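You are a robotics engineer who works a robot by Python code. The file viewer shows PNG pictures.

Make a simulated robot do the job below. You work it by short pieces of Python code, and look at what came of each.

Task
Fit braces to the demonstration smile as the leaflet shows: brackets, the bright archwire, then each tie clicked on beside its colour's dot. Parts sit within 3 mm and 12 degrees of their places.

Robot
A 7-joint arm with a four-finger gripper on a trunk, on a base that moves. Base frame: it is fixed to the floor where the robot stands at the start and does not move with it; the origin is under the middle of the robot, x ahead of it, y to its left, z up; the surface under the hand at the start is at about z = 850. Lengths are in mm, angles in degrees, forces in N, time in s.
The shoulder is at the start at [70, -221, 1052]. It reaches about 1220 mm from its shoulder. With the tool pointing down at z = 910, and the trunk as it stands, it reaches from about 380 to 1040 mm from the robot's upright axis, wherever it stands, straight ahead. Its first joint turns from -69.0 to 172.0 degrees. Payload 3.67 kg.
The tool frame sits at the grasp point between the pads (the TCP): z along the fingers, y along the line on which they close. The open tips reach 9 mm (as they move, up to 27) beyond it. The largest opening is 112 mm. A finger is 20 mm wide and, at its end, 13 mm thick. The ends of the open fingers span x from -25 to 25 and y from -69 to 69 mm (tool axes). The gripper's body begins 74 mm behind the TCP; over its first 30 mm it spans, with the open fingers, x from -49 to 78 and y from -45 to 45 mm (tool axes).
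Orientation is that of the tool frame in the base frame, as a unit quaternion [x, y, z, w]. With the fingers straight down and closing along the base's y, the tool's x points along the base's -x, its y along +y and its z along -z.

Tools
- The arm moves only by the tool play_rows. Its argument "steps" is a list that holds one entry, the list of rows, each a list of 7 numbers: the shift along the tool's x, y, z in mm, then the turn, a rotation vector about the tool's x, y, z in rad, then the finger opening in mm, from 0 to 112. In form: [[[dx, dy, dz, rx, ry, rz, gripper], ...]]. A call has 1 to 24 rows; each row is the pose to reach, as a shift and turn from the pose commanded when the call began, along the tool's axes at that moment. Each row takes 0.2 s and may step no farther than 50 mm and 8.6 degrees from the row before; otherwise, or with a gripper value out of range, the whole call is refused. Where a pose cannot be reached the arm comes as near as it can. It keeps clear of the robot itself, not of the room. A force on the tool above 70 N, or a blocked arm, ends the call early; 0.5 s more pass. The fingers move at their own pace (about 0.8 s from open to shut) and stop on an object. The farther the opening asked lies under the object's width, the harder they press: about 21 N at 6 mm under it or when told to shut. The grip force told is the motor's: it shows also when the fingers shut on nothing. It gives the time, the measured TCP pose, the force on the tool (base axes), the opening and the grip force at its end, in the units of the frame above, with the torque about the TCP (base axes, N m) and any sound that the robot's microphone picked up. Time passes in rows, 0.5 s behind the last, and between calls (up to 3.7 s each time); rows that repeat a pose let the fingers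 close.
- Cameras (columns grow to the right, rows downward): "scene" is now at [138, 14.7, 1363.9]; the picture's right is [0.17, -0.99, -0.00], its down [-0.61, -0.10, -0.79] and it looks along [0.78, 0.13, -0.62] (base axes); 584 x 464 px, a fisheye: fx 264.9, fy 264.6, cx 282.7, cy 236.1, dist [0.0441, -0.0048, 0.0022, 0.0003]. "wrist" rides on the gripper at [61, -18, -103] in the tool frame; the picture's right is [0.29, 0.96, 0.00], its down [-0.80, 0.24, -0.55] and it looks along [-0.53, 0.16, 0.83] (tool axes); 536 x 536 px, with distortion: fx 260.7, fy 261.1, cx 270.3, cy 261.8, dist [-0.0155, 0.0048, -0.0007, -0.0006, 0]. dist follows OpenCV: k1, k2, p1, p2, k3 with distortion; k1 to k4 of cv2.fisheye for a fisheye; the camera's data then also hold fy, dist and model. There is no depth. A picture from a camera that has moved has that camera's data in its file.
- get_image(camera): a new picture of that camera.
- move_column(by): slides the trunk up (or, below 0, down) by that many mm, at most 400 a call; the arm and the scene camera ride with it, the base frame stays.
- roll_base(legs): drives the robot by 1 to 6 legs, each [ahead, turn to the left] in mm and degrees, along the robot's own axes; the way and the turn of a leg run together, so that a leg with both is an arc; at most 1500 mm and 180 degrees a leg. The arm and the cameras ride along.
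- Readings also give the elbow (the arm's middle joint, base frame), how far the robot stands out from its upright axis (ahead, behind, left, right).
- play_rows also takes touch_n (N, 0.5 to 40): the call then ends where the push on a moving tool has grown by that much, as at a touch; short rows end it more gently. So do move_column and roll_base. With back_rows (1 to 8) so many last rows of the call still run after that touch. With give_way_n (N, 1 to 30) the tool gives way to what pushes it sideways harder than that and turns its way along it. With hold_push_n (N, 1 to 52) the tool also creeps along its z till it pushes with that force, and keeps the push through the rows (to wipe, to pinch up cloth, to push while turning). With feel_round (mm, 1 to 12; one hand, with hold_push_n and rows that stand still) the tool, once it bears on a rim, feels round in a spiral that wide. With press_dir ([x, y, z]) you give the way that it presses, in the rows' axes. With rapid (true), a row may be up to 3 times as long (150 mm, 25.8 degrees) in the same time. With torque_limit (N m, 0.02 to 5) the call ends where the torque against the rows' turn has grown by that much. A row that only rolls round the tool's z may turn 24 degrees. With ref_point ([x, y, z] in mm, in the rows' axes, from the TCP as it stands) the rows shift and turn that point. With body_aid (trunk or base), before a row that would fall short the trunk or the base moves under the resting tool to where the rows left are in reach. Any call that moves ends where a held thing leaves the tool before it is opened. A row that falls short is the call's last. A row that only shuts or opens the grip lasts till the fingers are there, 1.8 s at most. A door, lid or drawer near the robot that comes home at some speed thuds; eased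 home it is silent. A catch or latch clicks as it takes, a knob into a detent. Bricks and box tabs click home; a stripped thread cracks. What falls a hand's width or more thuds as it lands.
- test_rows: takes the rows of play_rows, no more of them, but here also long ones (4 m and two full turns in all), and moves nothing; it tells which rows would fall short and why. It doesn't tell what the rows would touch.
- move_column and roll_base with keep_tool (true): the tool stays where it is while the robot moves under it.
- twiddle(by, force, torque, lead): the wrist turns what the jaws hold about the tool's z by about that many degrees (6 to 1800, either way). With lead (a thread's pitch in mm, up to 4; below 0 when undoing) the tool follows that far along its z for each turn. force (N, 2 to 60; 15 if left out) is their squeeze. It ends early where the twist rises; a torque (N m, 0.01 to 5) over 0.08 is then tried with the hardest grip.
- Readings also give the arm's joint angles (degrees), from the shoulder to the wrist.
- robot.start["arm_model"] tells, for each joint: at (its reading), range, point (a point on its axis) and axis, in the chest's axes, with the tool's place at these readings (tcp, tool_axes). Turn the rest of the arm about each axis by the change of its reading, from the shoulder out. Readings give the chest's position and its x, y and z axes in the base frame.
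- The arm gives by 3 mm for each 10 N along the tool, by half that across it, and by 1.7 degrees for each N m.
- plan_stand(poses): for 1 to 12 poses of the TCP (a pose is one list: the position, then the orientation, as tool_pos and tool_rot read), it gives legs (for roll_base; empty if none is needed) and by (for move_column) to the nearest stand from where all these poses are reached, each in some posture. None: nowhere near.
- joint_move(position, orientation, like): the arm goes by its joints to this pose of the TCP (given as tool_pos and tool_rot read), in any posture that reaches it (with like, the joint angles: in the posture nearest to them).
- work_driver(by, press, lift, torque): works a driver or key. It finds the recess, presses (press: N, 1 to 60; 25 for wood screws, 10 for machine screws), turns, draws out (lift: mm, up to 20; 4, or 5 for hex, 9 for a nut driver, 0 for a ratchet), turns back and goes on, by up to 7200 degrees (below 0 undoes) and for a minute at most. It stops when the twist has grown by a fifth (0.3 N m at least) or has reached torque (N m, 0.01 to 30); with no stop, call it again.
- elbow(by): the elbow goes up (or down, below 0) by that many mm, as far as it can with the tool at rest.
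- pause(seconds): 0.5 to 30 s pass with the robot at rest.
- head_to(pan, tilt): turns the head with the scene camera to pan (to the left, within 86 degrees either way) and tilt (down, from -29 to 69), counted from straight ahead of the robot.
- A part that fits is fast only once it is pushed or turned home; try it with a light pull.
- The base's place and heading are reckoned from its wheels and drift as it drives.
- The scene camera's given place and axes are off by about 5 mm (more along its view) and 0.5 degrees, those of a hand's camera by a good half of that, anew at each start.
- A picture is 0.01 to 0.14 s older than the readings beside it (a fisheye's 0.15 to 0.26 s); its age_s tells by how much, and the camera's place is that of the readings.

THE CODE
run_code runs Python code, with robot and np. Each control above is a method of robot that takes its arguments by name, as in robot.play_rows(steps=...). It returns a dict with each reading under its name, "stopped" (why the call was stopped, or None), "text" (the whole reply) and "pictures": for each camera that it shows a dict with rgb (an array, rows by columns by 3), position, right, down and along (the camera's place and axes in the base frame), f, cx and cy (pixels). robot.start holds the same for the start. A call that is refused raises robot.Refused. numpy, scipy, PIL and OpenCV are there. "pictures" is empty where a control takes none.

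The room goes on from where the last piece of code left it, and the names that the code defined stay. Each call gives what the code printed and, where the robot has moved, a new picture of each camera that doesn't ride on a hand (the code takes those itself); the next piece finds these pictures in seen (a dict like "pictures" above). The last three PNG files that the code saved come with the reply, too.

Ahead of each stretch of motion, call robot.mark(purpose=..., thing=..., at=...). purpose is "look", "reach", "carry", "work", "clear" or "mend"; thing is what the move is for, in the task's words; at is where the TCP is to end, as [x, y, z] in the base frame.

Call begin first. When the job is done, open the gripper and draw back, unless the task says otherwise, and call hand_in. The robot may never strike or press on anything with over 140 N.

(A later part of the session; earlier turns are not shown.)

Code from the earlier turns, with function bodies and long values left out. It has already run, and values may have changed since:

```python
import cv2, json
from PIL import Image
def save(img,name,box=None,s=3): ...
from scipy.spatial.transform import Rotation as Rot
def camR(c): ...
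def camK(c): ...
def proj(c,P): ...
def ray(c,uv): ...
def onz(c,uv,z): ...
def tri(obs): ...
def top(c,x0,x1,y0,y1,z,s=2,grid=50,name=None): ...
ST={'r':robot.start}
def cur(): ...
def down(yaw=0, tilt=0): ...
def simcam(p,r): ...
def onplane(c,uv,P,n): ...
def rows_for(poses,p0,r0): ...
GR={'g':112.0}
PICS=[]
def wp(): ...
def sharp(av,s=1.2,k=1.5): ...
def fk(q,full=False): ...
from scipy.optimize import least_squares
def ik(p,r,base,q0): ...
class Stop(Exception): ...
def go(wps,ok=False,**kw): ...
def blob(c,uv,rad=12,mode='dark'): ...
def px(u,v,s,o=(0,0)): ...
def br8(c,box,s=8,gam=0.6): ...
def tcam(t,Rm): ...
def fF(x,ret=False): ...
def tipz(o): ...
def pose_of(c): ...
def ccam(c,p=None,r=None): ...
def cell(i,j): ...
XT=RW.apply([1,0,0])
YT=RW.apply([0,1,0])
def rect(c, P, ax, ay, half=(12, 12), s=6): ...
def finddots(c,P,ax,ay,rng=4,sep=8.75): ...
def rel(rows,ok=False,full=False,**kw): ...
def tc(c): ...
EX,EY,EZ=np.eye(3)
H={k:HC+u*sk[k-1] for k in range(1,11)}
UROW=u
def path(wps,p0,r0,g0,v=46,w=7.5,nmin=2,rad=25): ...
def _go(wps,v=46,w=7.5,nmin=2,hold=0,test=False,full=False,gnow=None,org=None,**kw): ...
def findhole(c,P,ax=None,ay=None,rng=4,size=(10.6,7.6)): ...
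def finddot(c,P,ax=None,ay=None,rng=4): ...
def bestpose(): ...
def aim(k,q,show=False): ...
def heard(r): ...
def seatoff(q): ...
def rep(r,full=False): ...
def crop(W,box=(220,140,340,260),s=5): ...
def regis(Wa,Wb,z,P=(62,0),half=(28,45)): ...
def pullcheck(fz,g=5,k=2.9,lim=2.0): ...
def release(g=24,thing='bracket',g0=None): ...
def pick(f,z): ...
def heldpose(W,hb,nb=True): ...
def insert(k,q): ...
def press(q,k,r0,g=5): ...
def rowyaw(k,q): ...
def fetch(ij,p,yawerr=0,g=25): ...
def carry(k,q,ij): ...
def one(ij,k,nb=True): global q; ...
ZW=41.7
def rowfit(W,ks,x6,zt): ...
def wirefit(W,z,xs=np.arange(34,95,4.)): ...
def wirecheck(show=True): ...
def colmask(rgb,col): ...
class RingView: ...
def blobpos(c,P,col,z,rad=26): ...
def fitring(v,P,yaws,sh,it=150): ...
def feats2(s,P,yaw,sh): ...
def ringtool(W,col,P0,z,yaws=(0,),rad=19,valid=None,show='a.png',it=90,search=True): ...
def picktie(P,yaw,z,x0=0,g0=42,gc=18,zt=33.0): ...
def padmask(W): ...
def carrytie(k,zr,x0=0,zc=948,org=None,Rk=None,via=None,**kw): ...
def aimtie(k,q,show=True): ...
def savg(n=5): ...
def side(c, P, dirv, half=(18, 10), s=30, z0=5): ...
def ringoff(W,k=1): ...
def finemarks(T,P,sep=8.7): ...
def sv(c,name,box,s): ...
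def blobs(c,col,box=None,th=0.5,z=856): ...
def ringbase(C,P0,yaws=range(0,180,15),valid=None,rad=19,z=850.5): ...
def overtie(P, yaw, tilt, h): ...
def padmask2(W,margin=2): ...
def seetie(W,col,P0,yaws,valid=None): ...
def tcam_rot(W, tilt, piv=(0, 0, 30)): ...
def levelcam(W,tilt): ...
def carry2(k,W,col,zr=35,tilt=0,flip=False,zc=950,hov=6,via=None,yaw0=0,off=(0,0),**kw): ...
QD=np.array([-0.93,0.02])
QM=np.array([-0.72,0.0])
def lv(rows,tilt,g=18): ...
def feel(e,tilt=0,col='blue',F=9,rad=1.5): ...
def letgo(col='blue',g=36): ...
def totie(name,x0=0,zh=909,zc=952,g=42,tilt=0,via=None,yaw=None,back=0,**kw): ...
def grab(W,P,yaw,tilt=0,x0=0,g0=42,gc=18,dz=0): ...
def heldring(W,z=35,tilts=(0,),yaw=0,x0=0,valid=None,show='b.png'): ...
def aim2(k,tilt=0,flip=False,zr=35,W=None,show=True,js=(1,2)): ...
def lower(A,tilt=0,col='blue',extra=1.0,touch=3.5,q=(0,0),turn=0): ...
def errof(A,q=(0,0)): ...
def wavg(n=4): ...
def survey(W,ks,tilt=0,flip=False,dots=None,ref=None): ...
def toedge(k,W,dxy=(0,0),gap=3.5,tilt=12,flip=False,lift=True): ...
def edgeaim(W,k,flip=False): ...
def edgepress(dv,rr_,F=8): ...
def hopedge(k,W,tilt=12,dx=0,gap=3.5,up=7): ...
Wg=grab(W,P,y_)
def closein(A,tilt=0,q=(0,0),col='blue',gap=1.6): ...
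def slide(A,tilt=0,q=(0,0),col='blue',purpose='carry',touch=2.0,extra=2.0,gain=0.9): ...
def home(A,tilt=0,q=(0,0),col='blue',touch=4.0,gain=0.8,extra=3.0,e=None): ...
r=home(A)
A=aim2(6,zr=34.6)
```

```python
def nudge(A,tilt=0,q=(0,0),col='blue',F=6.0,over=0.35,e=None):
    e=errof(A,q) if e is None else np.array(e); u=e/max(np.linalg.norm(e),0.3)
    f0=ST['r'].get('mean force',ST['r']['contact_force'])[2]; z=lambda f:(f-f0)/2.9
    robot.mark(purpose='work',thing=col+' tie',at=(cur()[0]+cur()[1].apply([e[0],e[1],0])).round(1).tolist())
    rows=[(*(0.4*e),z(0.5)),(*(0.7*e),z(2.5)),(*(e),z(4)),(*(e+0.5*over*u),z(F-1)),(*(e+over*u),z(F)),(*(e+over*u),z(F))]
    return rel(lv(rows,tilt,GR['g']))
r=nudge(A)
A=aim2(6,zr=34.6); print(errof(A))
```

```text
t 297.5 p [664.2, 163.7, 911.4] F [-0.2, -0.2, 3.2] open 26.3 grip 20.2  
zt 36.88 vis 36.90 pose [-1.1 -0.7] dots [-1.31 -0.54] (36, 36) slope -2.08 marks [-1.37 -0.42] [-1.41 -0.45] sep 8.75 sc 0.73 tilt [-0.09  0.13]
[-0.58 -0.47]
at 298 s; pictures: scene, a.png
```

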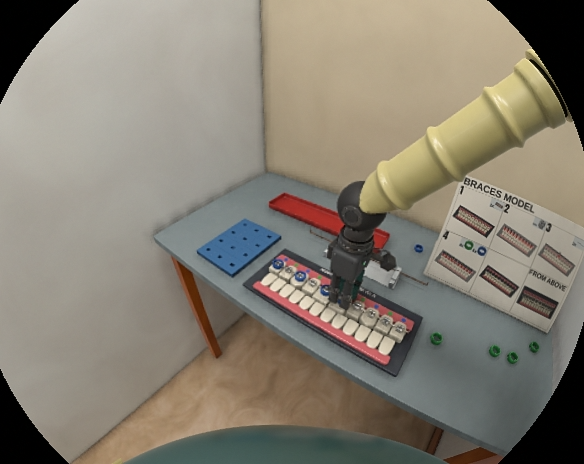

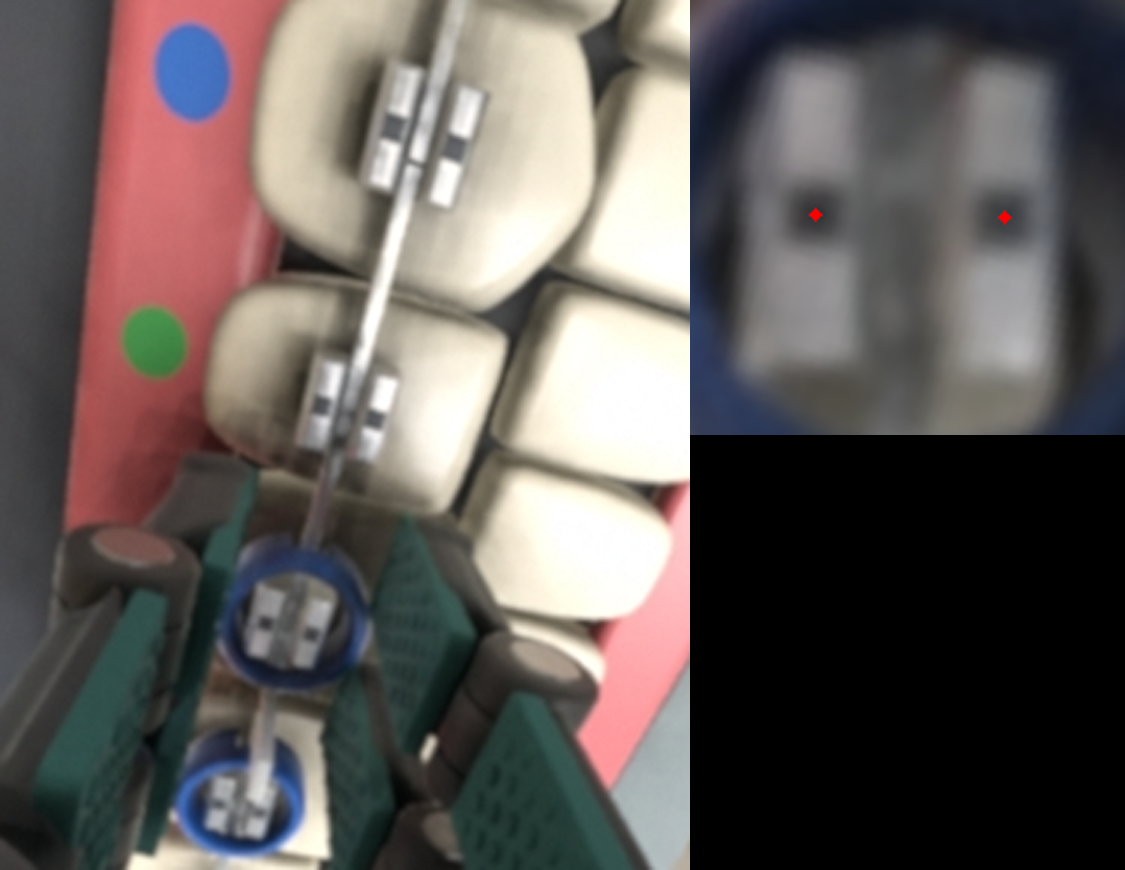

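```python
def nudge(A,tilt=0,q=(0,0),col='blue',F=7.0,over=0.5,e=None):
    e=errof(A,q) if e is None else np.array(e); u=e/max(np.linalg.norm(e),0.3); E=e+over*u
    f0=ST['r'].get('mean force',ST['r']['contact_force'])[2]; z=(F-f0)/2.7
    robot.mark(purpose='work',thing=col+' tie',at=(cur()[0]+cur()[1].apply([e[0],e[1],0])).round(1).tolist())
    rows=[(0,0,z*0.7),(*(0.2*E),z),(*(0.5*E),z),(*(0.8*E),z),(*E,z),(*E,z),(*E,z)]
    return rel(lv(rows,tilt,GR['g']))
r=nudge(A)
A=aim2(6,zr=34.6); print(errof(A))
```

```text
t 299.0 p [664.4, 163.8, 911.3] F [-2.17, -1.51, 9.39] open 26.3 grip 20.4  
zt 36.83 vis 36.85 pose [-1.  -0.4] dots [-1.19 -0.38] (36, 36) slope -2.07 marks [-1.25 -0.25] [-1.28 -0.21] sep 8.75 sc 0.69 tilt [-0.1   0.11]
[-0.46 -0.28]
at 299 s; pictures: scene, a.png
```

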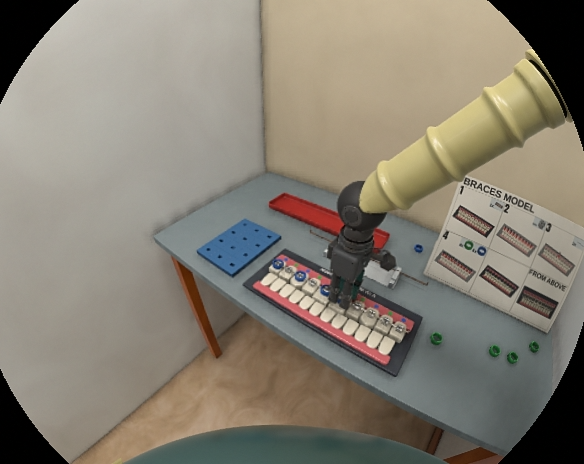

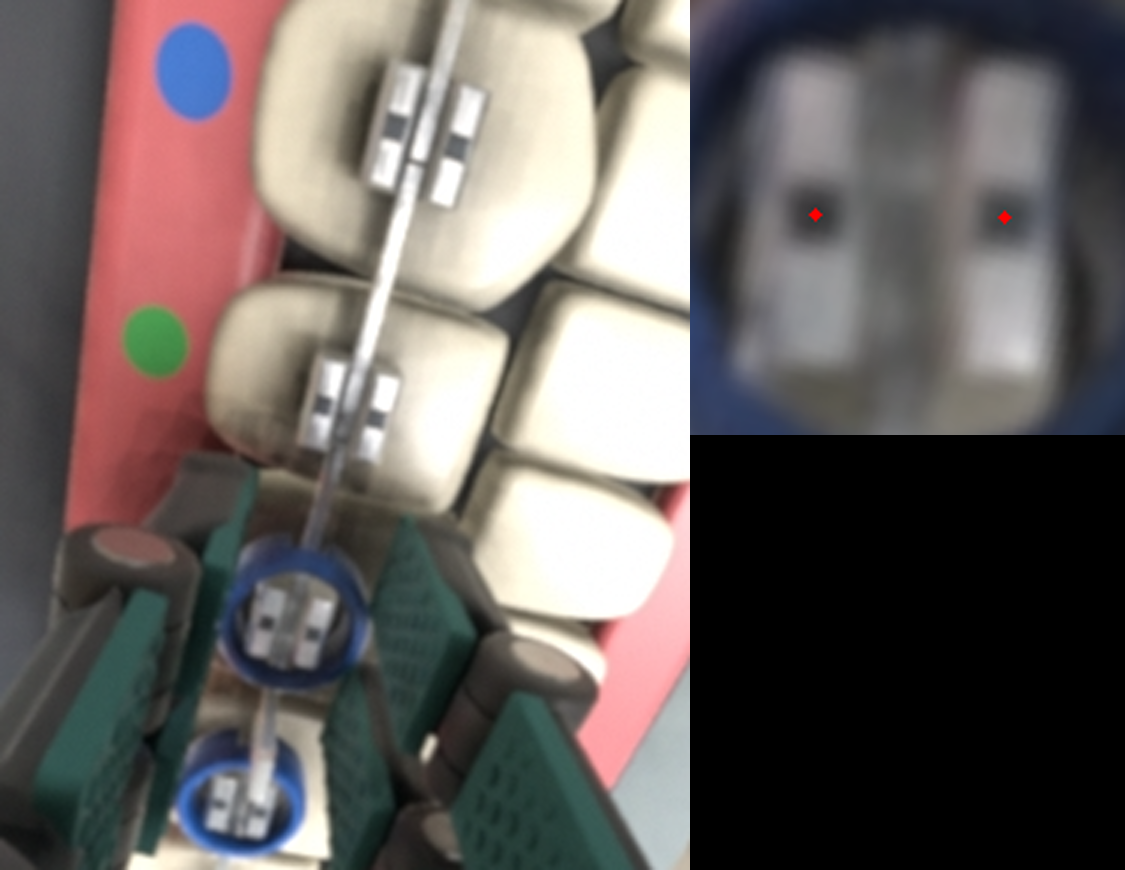

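```python
r=nudge(A,F=7,over=0.55)
A=aim2(6,zr=34.6); print(errof(A))
```

```text
t 300.5 p [665.5, 166.1, 911.1] F [-0.3, -1.84, 6.2] open 26.3 grip 20.7  
zt 36.82 vis 36.78 pose [0.4 0.4] dots [-0.51  0.49] (36, 36) slope -2.05 marks [-0.58  0.61] [-0.58  0.65] sep 8.75 sc 0.66 tilt [-0.2   0.15]
[0.23 0.58]
at 301 s; pictures: scene, a.png
```

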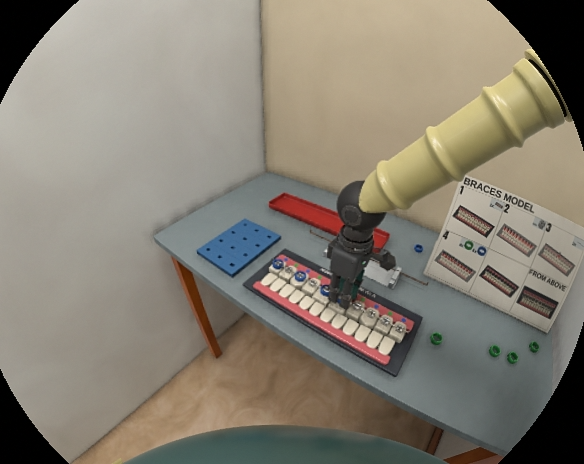

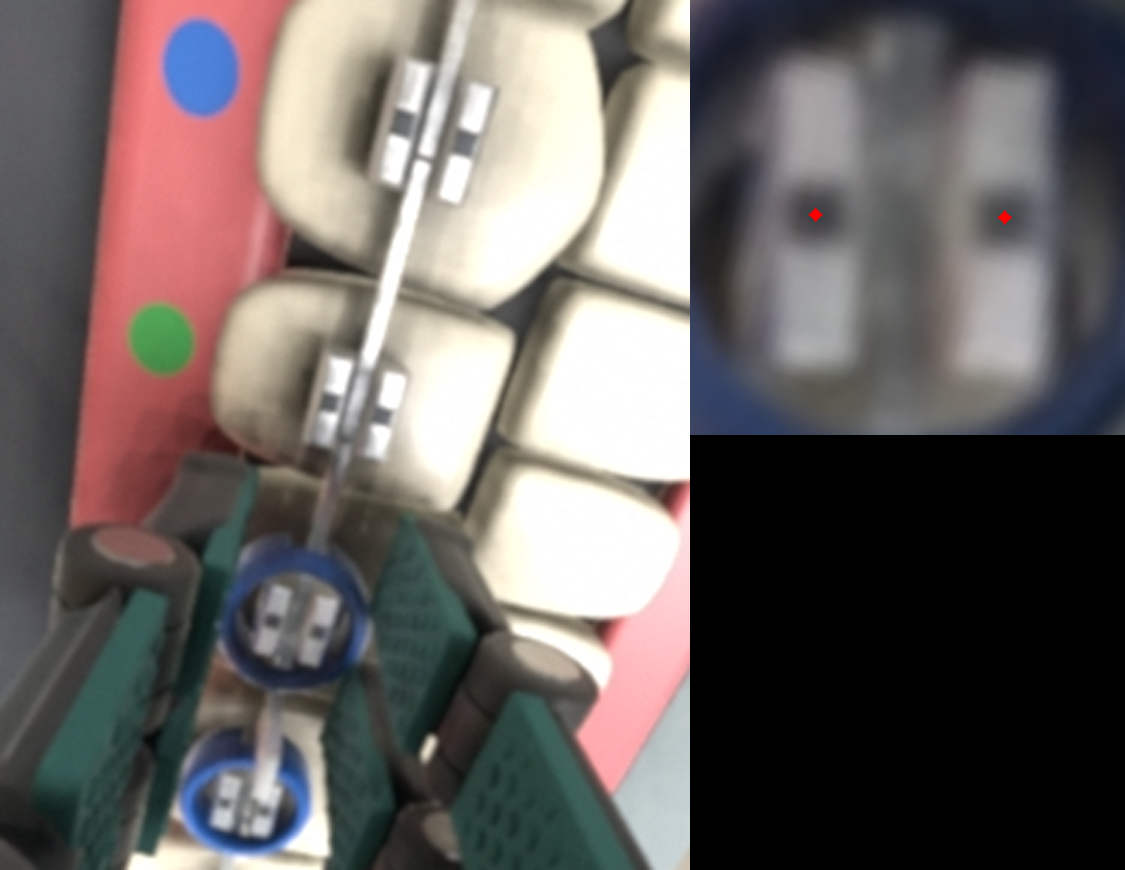

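```python
def creep(A,tilt=0,q=(0,0),col='blue',F=6.5,over=0.0,k=4.0,mu=0.3,e=None,step=0.14):
    if e is None:
        e=A['dots']-QD
        if A['sc']>0.35 and 8.3<A['sep']<9.3: e=0.5*e+0.5*(0.5*(A['marks']+A['fine'])-QM)
        e=e-q
    e=np.array(e); u=e/max(np.linalg.norm(e),0.2)
    RL=cur()[1]*Rot.from_euler('y',tilt,degrees=True); f=RL.inv().apply(ST['r'].get('mean force',ST['r']['contact_force']))
    z=(F+f[2])/2.7; a=f[:2]/k; b=a+u*mu*F/k; c=b+e+over*u; n=max(int(np.ceil(np.linalg.norm(c-b)/step)),2)
    print('e',e,'f',f,'to',c)
    robot.mark(purpose='work',thing=col+' tie',at=(cur()[0]+cur()[1].apply([e[0],e[1],0])).round(1).tolist())
    rows=[(*a,z*0.7),(*(a+b)/2,z),(*b,z)]+[(*(b+(c-b)*(i+1)/n),z) for i in range(n)]+[(*c,z)]
    return rel(lv(rows,tilt,GR['g']))
r=creep(A)
A=aim2(6,zr=34.6); print(errof(A))
```

```text
e [0.28 0.55] f [ 1.89 -0.04 -6.19] to [0.97 0.97]
t 302.4 p [665.2, 165.8, 911.0] F [1.7, 0.9, 8.4] open 26.3 grip 20.0  
zt 36.19 vis 36.69 pose [ 0.3 -0.5] dots [-0.65  0.38] (36, 36) slope -2.11 marks [-0.65  0.38] [-0.67  0.42] sep 8.75 sc 0.68 tilt [0.04 0.19]
[0.13 0.39]
at 302 s; pictures: scene, a.png
```

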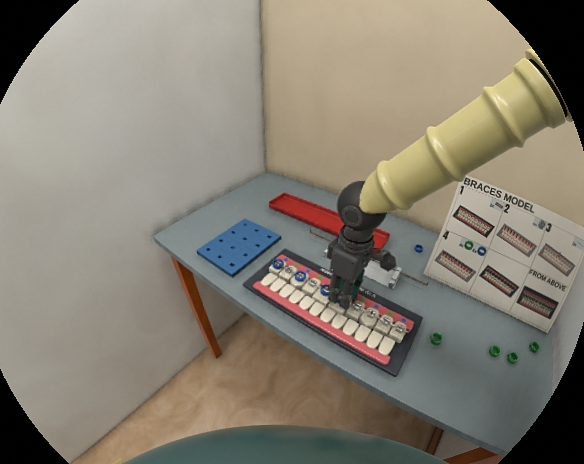

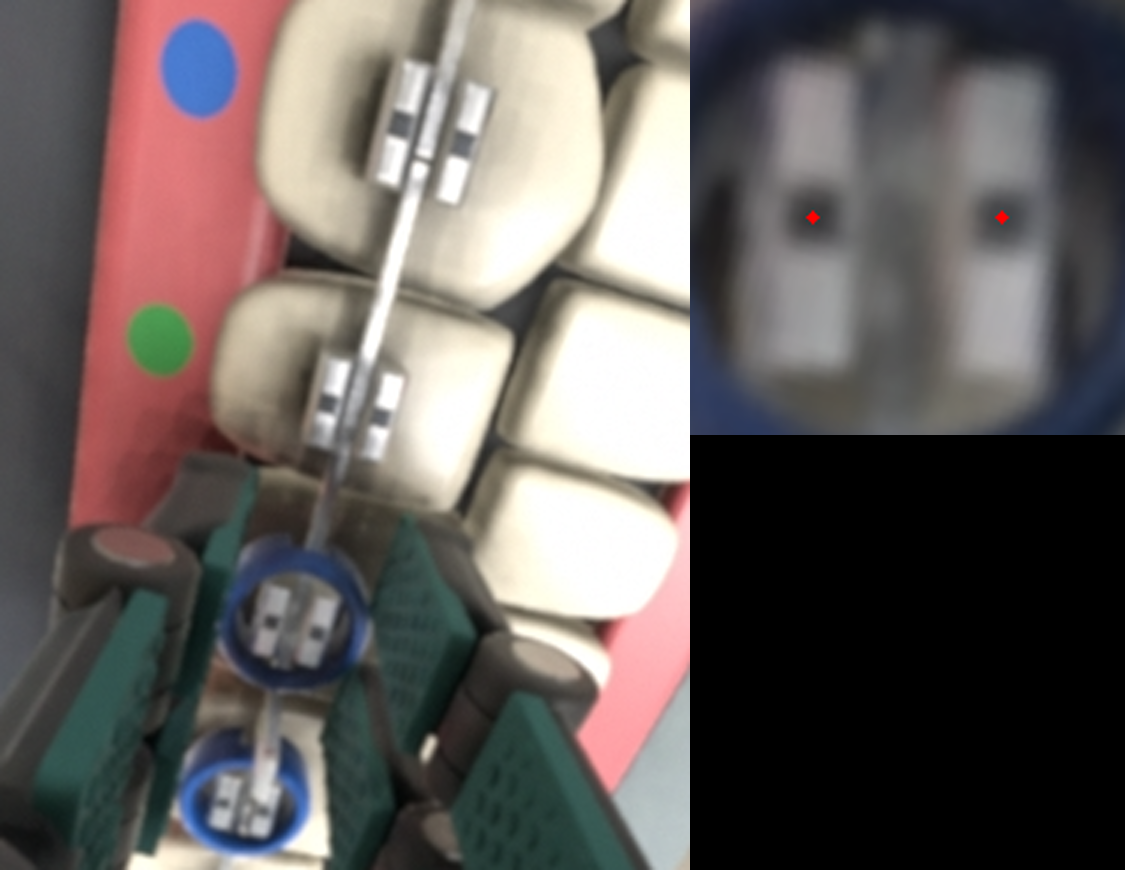

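```python
from scipy.ndimage import map_coordinates as mc
def ringrel(W,k,tilt=0,flip=False,js=(1,2),col='B',ret=False):
    import io,contextlib
    with contextlib.redirect_stdout(io.StringIO()): A_=aim2(k,tilt,flip,W=W,show=False,js=js)
    T=levelcam(W,tilt); P=np.r_[0.5*(A_['marks']+A_['fine']),A_['zt']-12]
    im=rect(T,P,EX,EY,(18,18),10)
    ch=2 if col=='B' else 1
    bl_=cv2.GaussianBlur(np.log(np.clip(im[...,ch],5,300)/np.clip(im[...,0],5,300)),(0,0),2); pts=[]
    for a in np.arange(-60,61,5):
        rr=np.arange(7.5,12.8,0.05); v=mc(bl_,[180+10*rr*np.cos(np.radians(a)),180+10*rr*np.sin(np.radians(a))],order=1); t=np.argmax(np.gradient(v)); pts.append((rr[t]*np.cos(np.radians(a)),rr[t]*np.sin(np.radians(a))))
    pts=np.array(pts); f=least_squares(lambda x:np.hypot(*(pts-x).T)-10.8,[0,0],loss='soft_l1',f_scale=0.15)
    print('k',k,'open',W['open'],'marks',P.round(2),'dots',A_['dots'].round(2),'ring-marks',f.x.round(2),round(float(np.std(f.fun)),2))
    return (255*(np.clip(im,0,255)/255)**0.55).astype(np.uint8)
ims=[]
for i in (115,128,133,136): print(i,end=' '); ims.append(ringrel(PICS[i],1))
for i in (142,143,144): print(i,end=' '); ims.append(ringrel(PICS[i],3,5))
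n=len(PICS)
for i in range(n-5,n): print(i,end=' '); ims.append(ringrel(PICS[i],6))
Image.fromarray(np.vstack([np.hstack(ims[i*4:i*4+4]) for i in range(3)])).save('a.png')
```

```text
115 k 1 open 26.2 marks [-0.61  0.08 26.58] dots [-0.5   0.11] ring-marks [0.35 0.03] 0.17
128 k 1 open 26.1 marks [-0.1   0.44 22.38] dots [-0.04  0.29] ring-marks [-0.16 -0.14] 0.21
133 k 1 open 25.9 marks [-0.76 -0.04 22.02] dots [-0.94 -0.  ] ring-marks [0.71 0.32] 0.24
136 k 1 open 25.9 marks [-0.69 -0.05 21.85] dots [-0.95  0.04] ring-marks [0.67 0.35] 0.25
142 k 3 open 25.6 marks [-0.95  0.93 24.87] dots [-1.41  0.87] ring-marks [ 0.92 -0.67] 0.35
143 k 3 open 25.6 marks [-0.44  0.33 24.68] dots [-1.01  0.37] ring-marks [ 0.35 -0.09] 0.23
144 k 3 open 36.3 marks [-0.46  1.79 24.63] dots [-0.85  1.82] ring-marks [0.23 0.33] 0.22
180 k 6 open 26.3 marks [ 0.02  0.37 24.55] dots [-0.03  0.36] ring-marks [-0.49 -0.29] 0.21
181 k 6 open 26.3 marks [-1.39 -0.43 24.89] dots [-1.31 -0.54] ring-marks [0.85 0.56] 0.21
182 k 6 open 26.3 marks [-1.27 -0.23 24.84] dots [-1.19 -0.38] ring-marks [0.75 0.35] 0.2
183 k 6 open 26.3 marks [-0.58  0.63 24.8 ] dots [-0.51  0.49] ring-marks [ 0.09 -0.37] 0.24
184 k 6 open 26.3 marks [-0.66  0.4  24.44] dots [-0.65  0.38] ring-marks [ 0.31 -0.25] 0.23
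at 302 s; pictures: a.png
```

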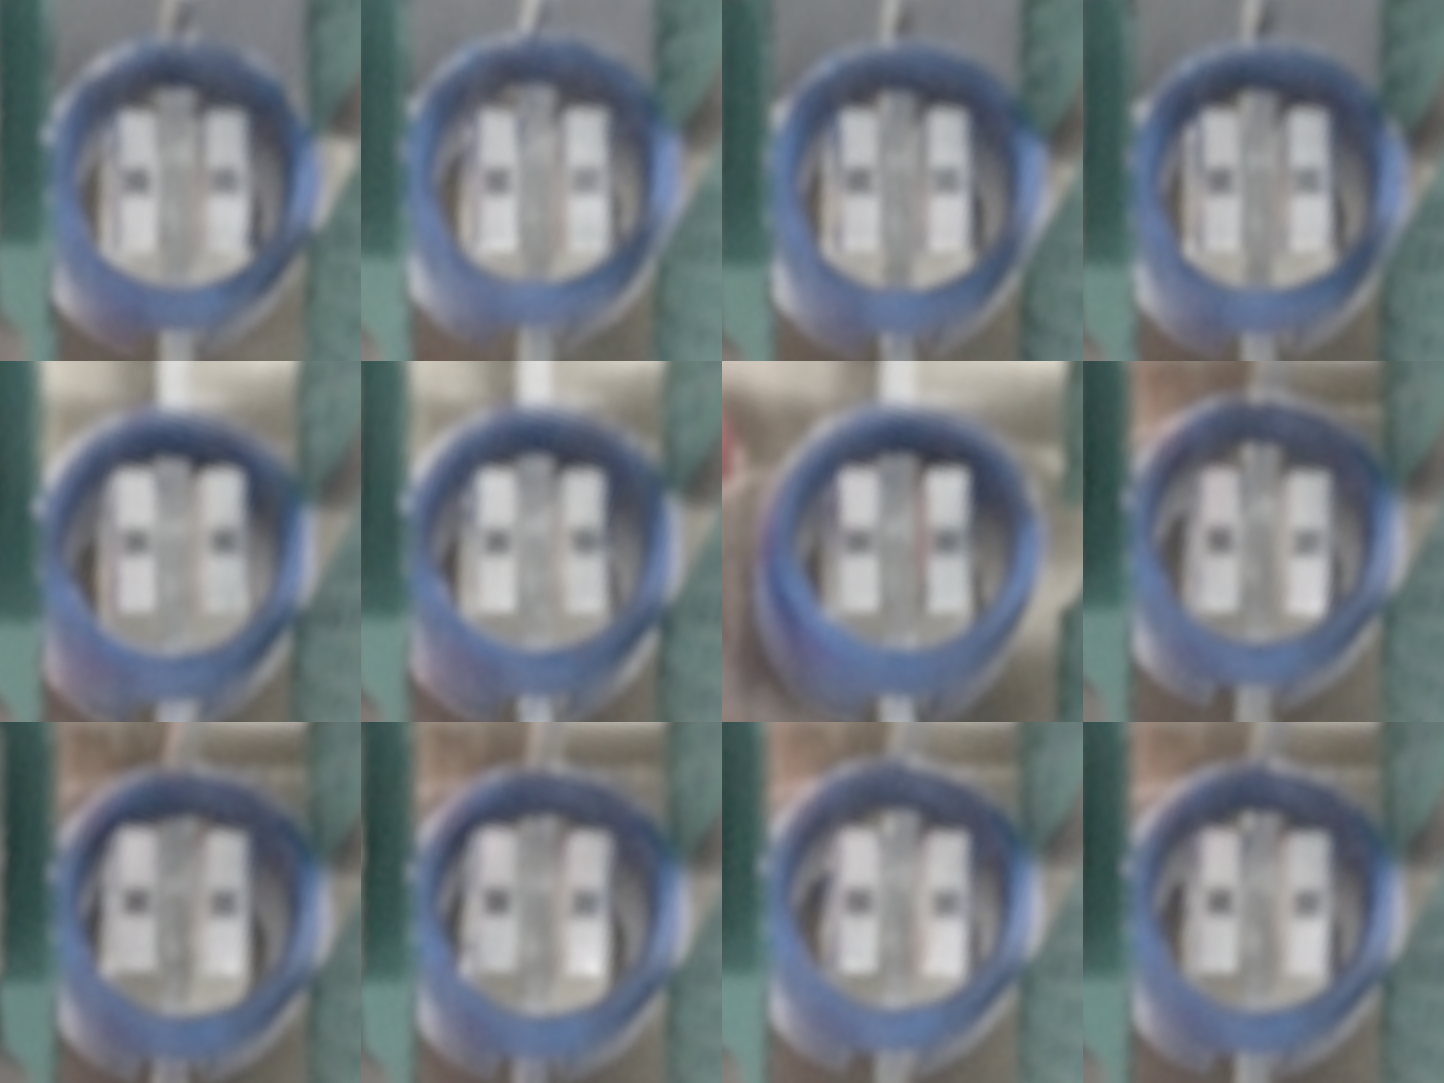

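```python
robot.mark(purpose='work',thing='blue tie',at=cur()[0].round(1).tolist())
rows=[(0.095*i,0.065*i,-0.5*min(i/3,1)) for i in range(1,10)]; rows+=[rows[-1]]*2
r=rel(lv(rows,0,18))
A=aim2(6,zr=34.6); _=ringrel(PICS[-1],6)
```

```text
t 304.7 p [664.2, 164.7, 911.7] F [-0.22, 1.22, 3.0] open 26.3 grip 20.5  
zt 36.61 vis 36.92 pose [-0.9 -1.5] dots [-2.07 -0.22] (36, 36) slope -2.10 marks [-2.14 -0.22] [-2.13 -0.15] sep 8.75 sc 0.69 tilt [-0.05  0.09]
k 6 open 26.3 marks [-2.13 -0.19 24.76] dots [-2.07 -0.22] ring-marks [1.58 0.38] 0.35
at 305 s; pictures: scene, a.png
```

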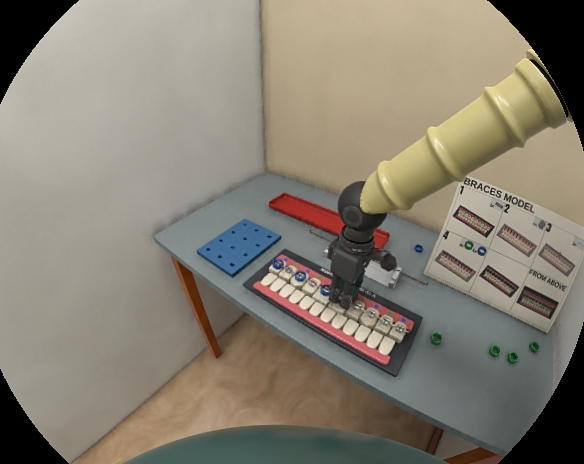

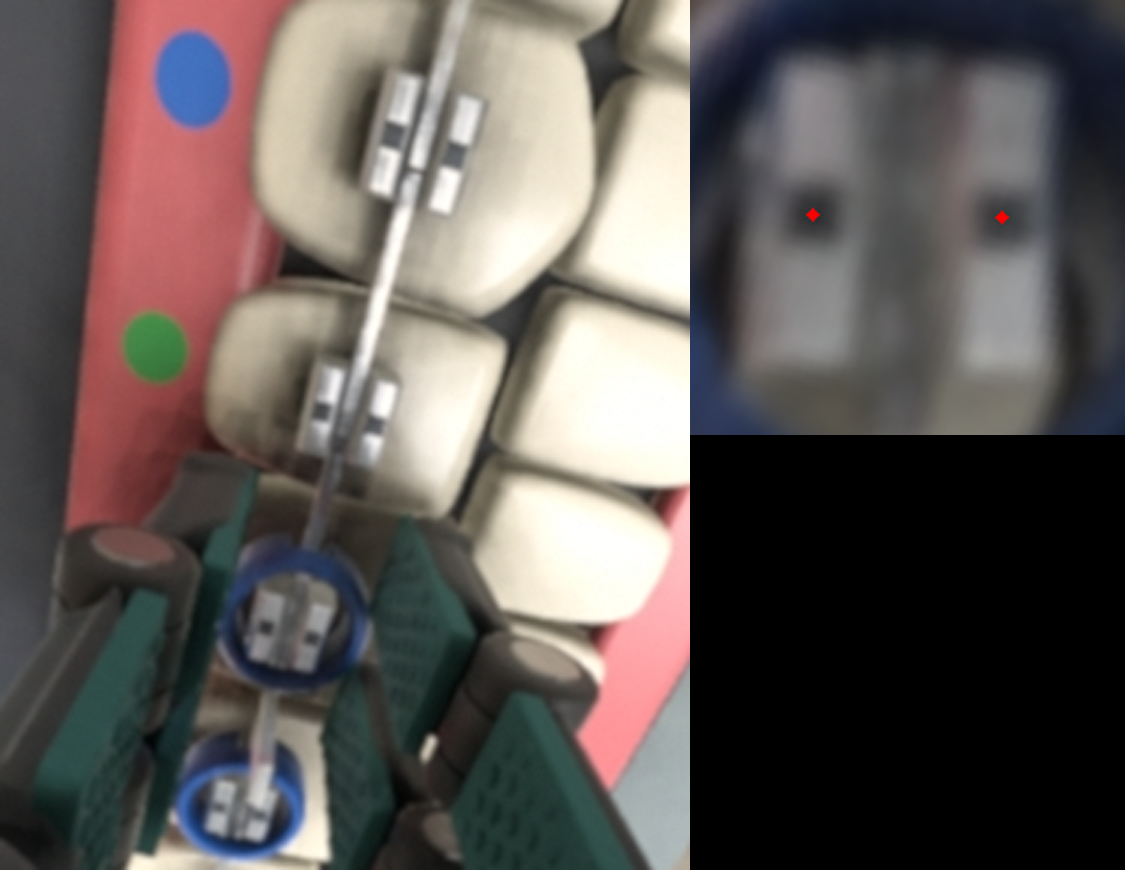

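```python
print(ZW)
robot.mark(purpose='work',thing='blue tie',at=cur()[0].round(1).tolist())
rows=[(0,0,0.8),(0.1,0,1.4),(0.3,0,1.5),(0.5,0,1.5),(0.7,0,1.5),(0.9,0,1.5),(0.9,0,1.5),(0.9,0,1.5)]
r=rel(lv(rows,0,18))
A=aim2(6,zr=34.6); _=ringrel(PICS[-1],6)
```

```text
41.7
t 306.4 p [664.2, 164.6, 911.6] F [0.66, 3.62, 7.73] open 26.3 grip 19.6  
zt 36.56 vis 36.65 pose [-1.2 -0.2] dots [-2.06 -0.24] (36, 36) slope -2.09 marks [-2.06 -0.24] [-2.11 -0.19] sep 8.75 sc 0.70 tilt [0.08 0.23]
k 6 open 26.3 marks [-2.08 -0.21 24.6 ] dots [-2.06 -0.24] ring-marks [1.58 0.26] 0.33
at 306 s; pictures: scene, a.png
```

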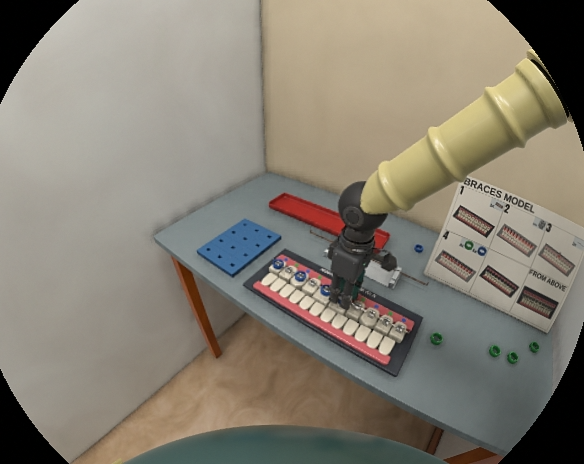

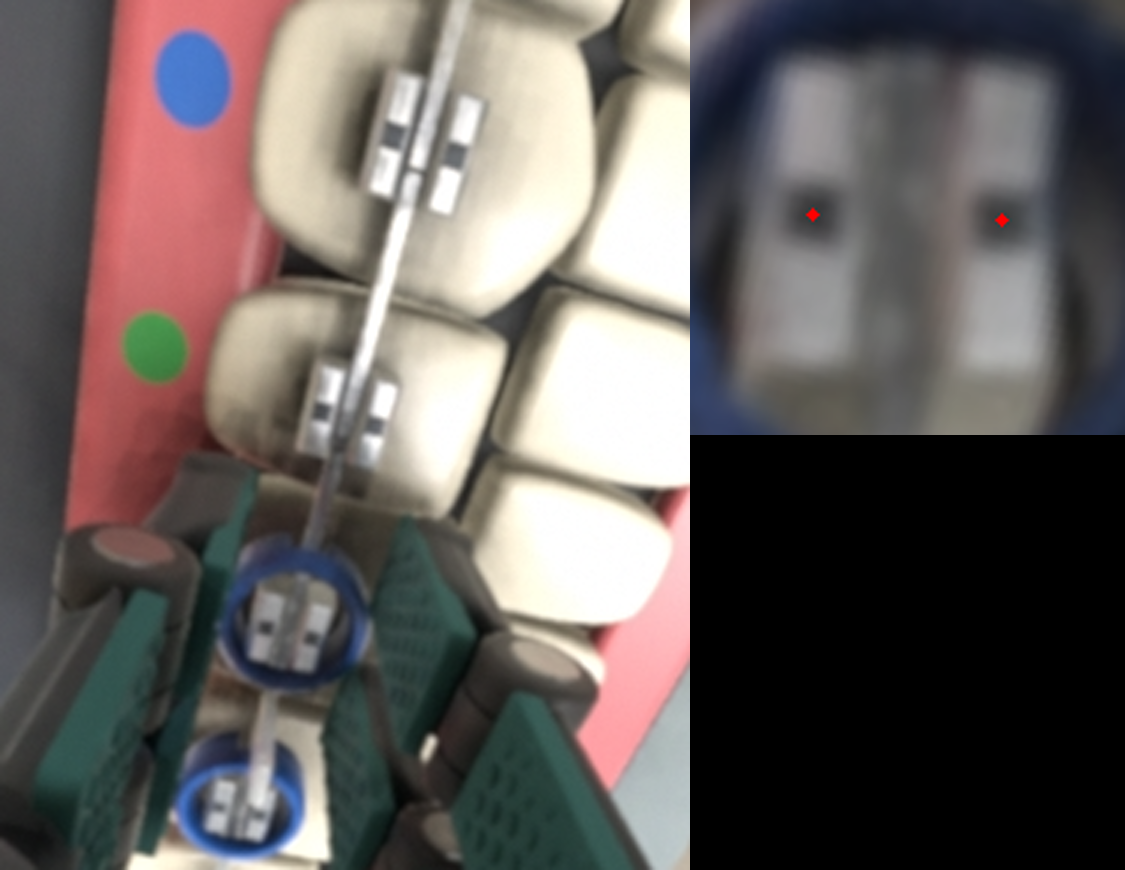

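```python
def cropat(W,P,half=22,n=400,gam=0.8):
    C=ccam(W); u=proj(C,np.array(P,float)).ravel(); d=np.linalg.norm(C['position']-P); h=int(half*261/d*1.25)
    u0,v0=int(u[0]),int(u[1])
    if not(10<u0<526 and 10<v0<526): return None
    im=np.clip(W['rgb'],0,255).astype(np.uint8); im=cv2.copyMakeBorder(im,h,h,h,h,cv2.BORDER_CONSTANT)[v0:v0+2*h,u0:u0+2*h]
    return (255*(cv2.resize(im,(n,n),interpolation=cv2.INTER_CUBIC)/255)**gam).astype(np.uint8)
# all views of seated brackets, sorted by how obliquely they are seen across the wire
cands=[]
for i,W_ in enumerate(PICS):
    C=ccam(W_)
    for k in range(1,11):
        P=H[k]+[0,0,7]; v=C['position']-P; d=np.linalg.norm(v)
        if v@-C['along']<0.45*d: continue
        u=proj(C,P).ravel()
        if 15<u[0]<520 and 15<u[1]<300+0.15*u[0] and d<330: cands.append((round(float(np.degrees(np.arctan2(abs(v@YT),v[2])))),round(float(np.degrees(np.arctan2(v@XT,v[2])))),round(d),i,k))
cands.sort(reverse=True); print(cands[:25])
print([ (i,PICS[i]['tp'].round().tolist()) for i in range(0,112,4)])
```

```text
[(52, 40, 233, 100, 4), (52, 28, 218, 100, 5), (48, 45, 263, 99, 3), (48, 37, 245, 99, 4), (48, 26, 230, 99, 5), (48, 10, 220, 99, 6), (8, 50, 219, 65, 4), (8, 48, 197, 142, 1), (8, 48, 196, 145, 1), (8, 48, 196, 144, 1), (8, 48, 196, 143, 1), (8, 46, 302, 7, 4), (8, 42, 191, 65, 5), (8, 41, 275, 7, 5), (8, 41, 172, 143, 2), (8, 41, 172, 142, 2), (8, 40, 172, 145, 2), (8, 40, 172, 144, 2), (8, 33, 248, 7, 6), (8, 31, 164, 65, 6), (8, 30, 151, 145, 3), (8, 30, 151, 144, 3), (8, 30, 151, 143, 3), (8, 30, 151, 142, 3), (8, 25, 145, 129, 1)]
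[(0, [828.0, -306.0, 1022.0]), (4, [828.0, -306.0, 1022.0]), (8, [684.0, 267.0, 982.0]), (12, [650.0, 46.0, 924.0]), (16, [646.0, 36.0, 907.0]), (20, [646.0, 37.0, 905.0]), (24, [698.0, 478.0, 890.0]), (28, [650.0, 72.0, 916.0]), (32, [650.0, 69.0, 907.0]), (36, [652.0, 69.0, 906.0]), (40, [655.0, 106.0, 919.0]), (44, [657.0, 108.0, 915.0]), (48, [656.0, 107.0, 905.0]), (52, [656.0, 108.0, 907.0]), (56, [656.0, 107.0, 908.0]), (60, [656.0, 106.0, 907.0]), (64, [654.0, 538.0, 893.0]), (68, [708.0, 530.0, 911.0]), (72, [666.0, 179.0, 910.0]), (76, [676.0, 225.0, 921.0]), (80, [660.0, 587.0, 912.0]), (84, [677.0, 262.0, 908.0]), (88, [682.0, 299.0, 909.0]), (92, [689.0, 333.0, 922.0]), (96, [693.0, 369.0, 918.0]), (100, [813.0, 182.0, 905.0]), (104, [670.0, 202.0, 922.0]), (108, [882.0, 487.0, 905.0])]
at 306 s; pictures: none, as the robot has not moved
```

```python
ims=[cropat(PICS[i],H[k]+[0,0,7],16) for i,k in [(100,5),(99,6),(99,5),(100,4),(65,5),(65,6),(145,2),(145,1)]]
Image.fromarray(np.vstack([np.hstack(ims[:4]),np.hstack(ims[4:])])).save('a.png')
ims=[]
for i in (9,10,23,63,68,80):
    ims.append(cv2.resize(PICS[i]['rgb'][0:330,100:500],None,fx=1.4,fy=1.4,interpolation=cv2.INTER_CUBIC))
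Image.fromarray(np.vstack([np.hstack(ims[:3]),np.hstack(ims[3:])])).save('b.png')
save(PICS[2]['rgb'],'c.png',None,2.5)
```

```text
at 306 s; pictures: a.png, b.png, c.png
```

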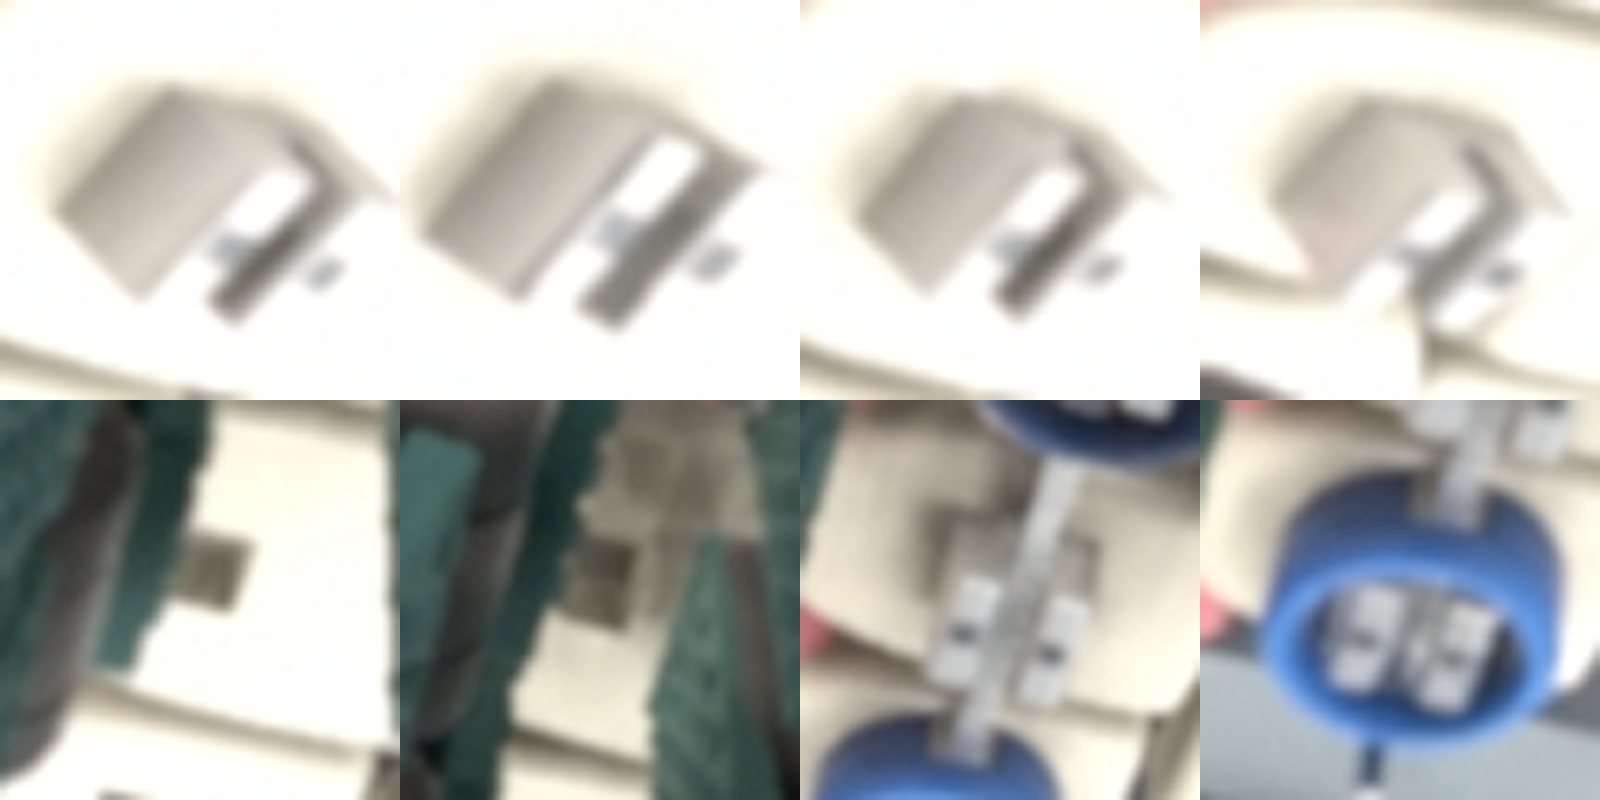

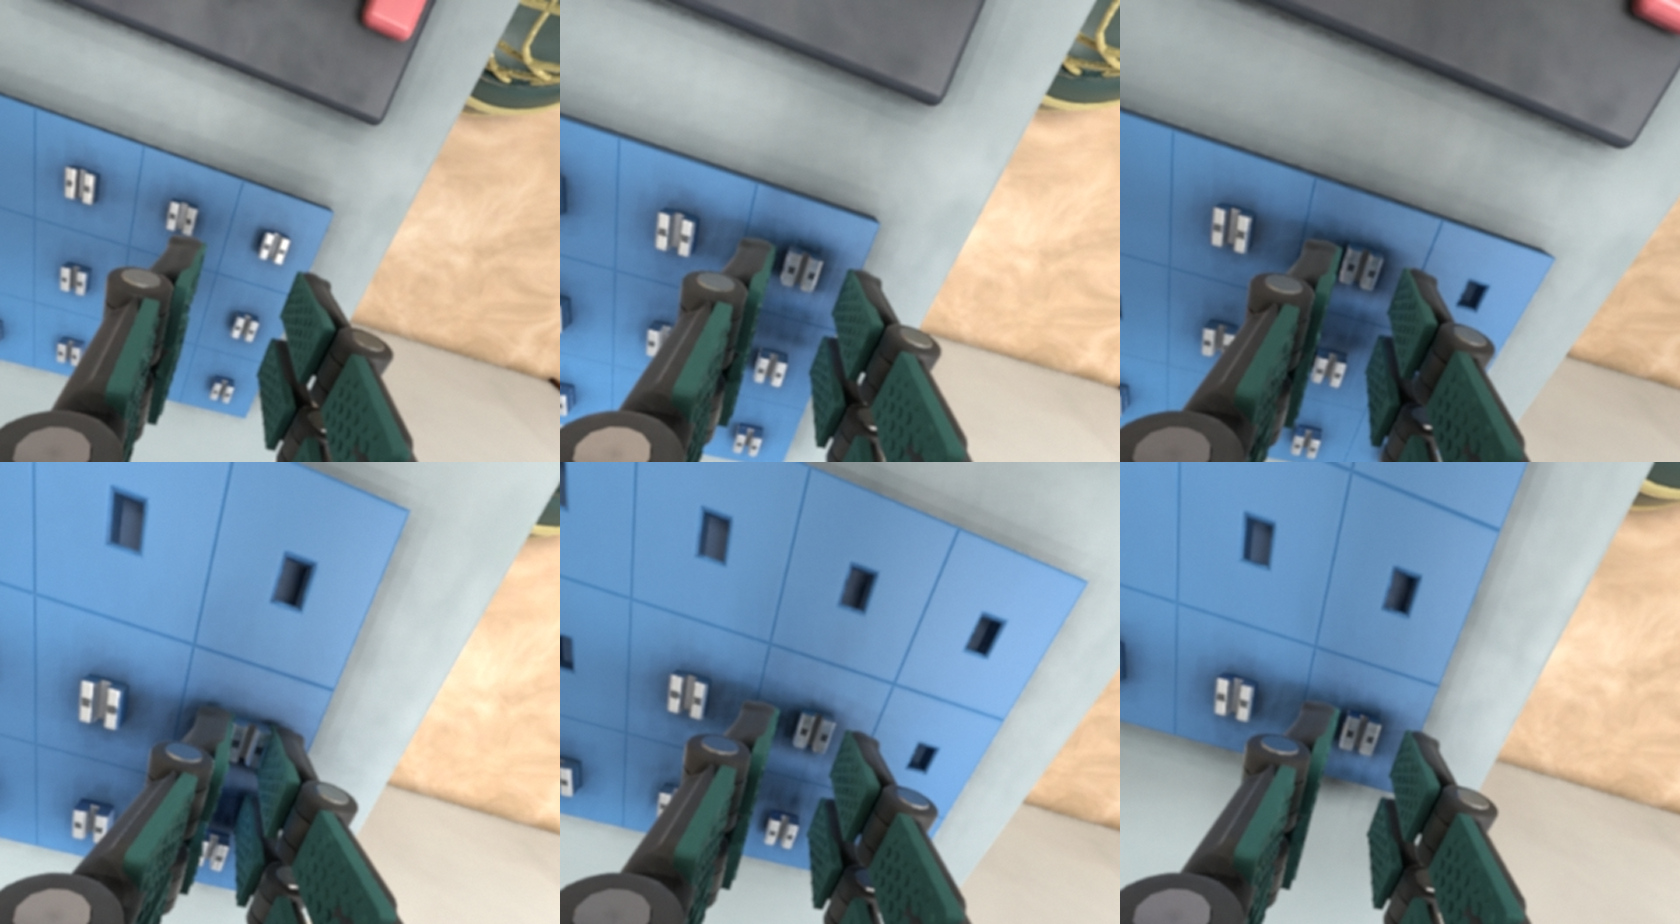

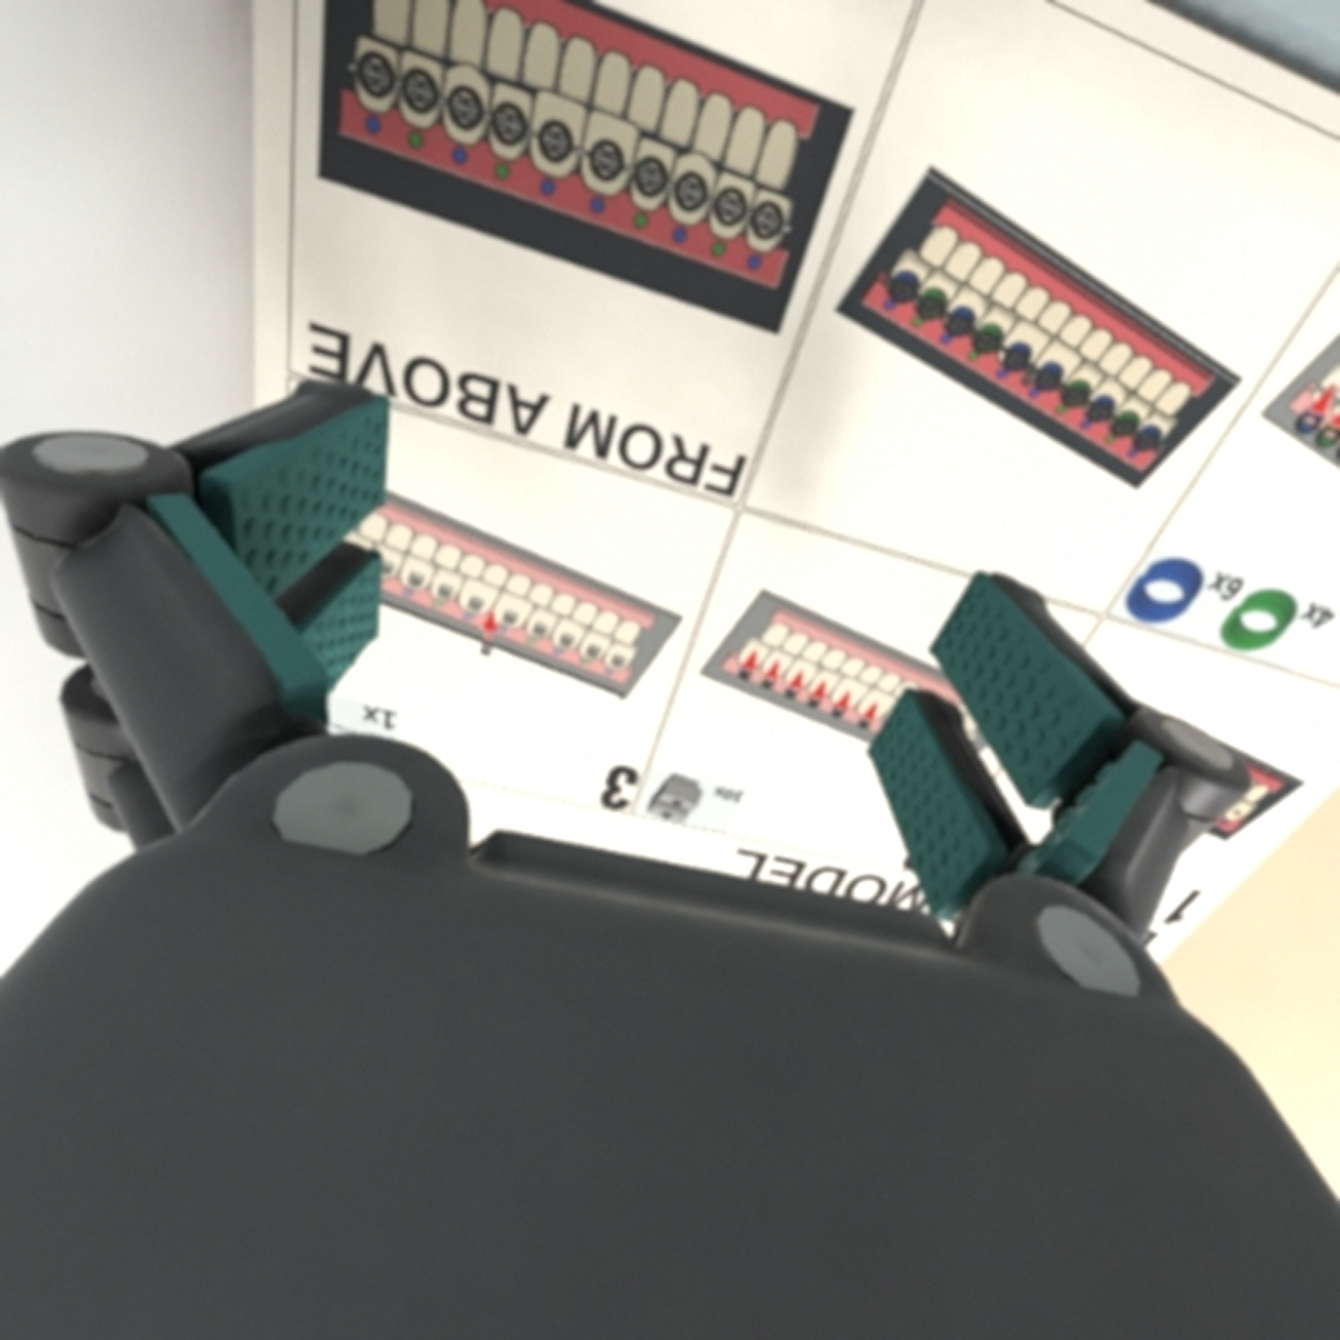

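```python
ims=[]
for i in (114,115,116,117,118,120,122,123,124,125,129,131):
    print(i,PICS[i]['tp'],end=' ')
    try: im=ringrel(PICS[i],1).copy()
    except Exception as x: print(x); im=np.zeros((361,361,3),np.uint8)
    cv2.putText(im,str(i),(5,25),0,0.8,(255,255,0),2); ims.append(im)
Image.fromarray(np.vstack([np.hstack(ims[i*4:i*4+4]) for i in range(3)])).save('a.png')
```

```text
114 [692.7 351.7 914.2] k 1 open 26.2 marks [-0.23  0.4  26.72] dots [-0.41  0.29] ring-marks [ 0.08 -0.34] 0.23
115 [692.4 351.5 913.8] k 1 open 26.2 marks [-0.61  0.08 26.58] dots [-0.5   0.11] ring-marks [0.35 0.03] 0.17
116 [691.3 352.1 913.8] k 1 open 26.2 marks [-0.58  0.15 26.51] dots [-0.48  0.13] ring-marks [ 0.28 -0.12] 0.2
117 [691.1 353.1 909.9] k 1 open 26.2 marks [-0.26  0.28 23.65] dots [-0.35  0.21] ring-marks [ 0.15 -0.06] 0.21
118 [691.7 352.7 922.3] k 1 open 17.1 marks [-0.51  0.59 36.  ] dots [-0.51  0.81] ring-marks [0.08 0.2 ] 0.46
120 [689.7 353.4 916.4] k 1 open 17.1 marks [ 1.01 -1.27 29.91] dots [ 0.69 -0.59] ring-marks [-0.17  0.54] 0.84
122 [691.2 354.2 917.8] k 1 open 34.4 marks [ 0.25 -1.08 30.92] dots [ 0.23 -1.  ] ring-marks [ 0.06 -0.23] 0.27
123 [690.9 353.7 908.7] k 1 open 34.4 marks [-0.07  0.14 22.08] dots [-0.22  0.06] ring-marks [-0.04 -0.35] 0.24
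124 [692.5 354.1 911.2] k 1 open 26.1 marks [ 0.01  0.22 23.84] dots [0.07 0.11] ring-marks [-0.76  0.18] 0.17
125 [691.8 352.8 907.8] k 1 open 26.1 marks [ 0.05  0.59 21.69] dots [-0.15  0.64] ring-marks [-0.03 -0.29] 0.23
129 [693.4 353.8 906.8] k 1 open 36.4 marks [ 0.85  1.09 19.85] dots [0.6  1.27] ring-marks [0.53 0.22] 0.1
131 [691.  353.  908.7] k 1 open 33.4 marks [-1.19 -0.32 22.02] dots [-1.38 -0.05] ring-marks [0.5  0.29] 0.24
at 306 s; pictures: a.png
```

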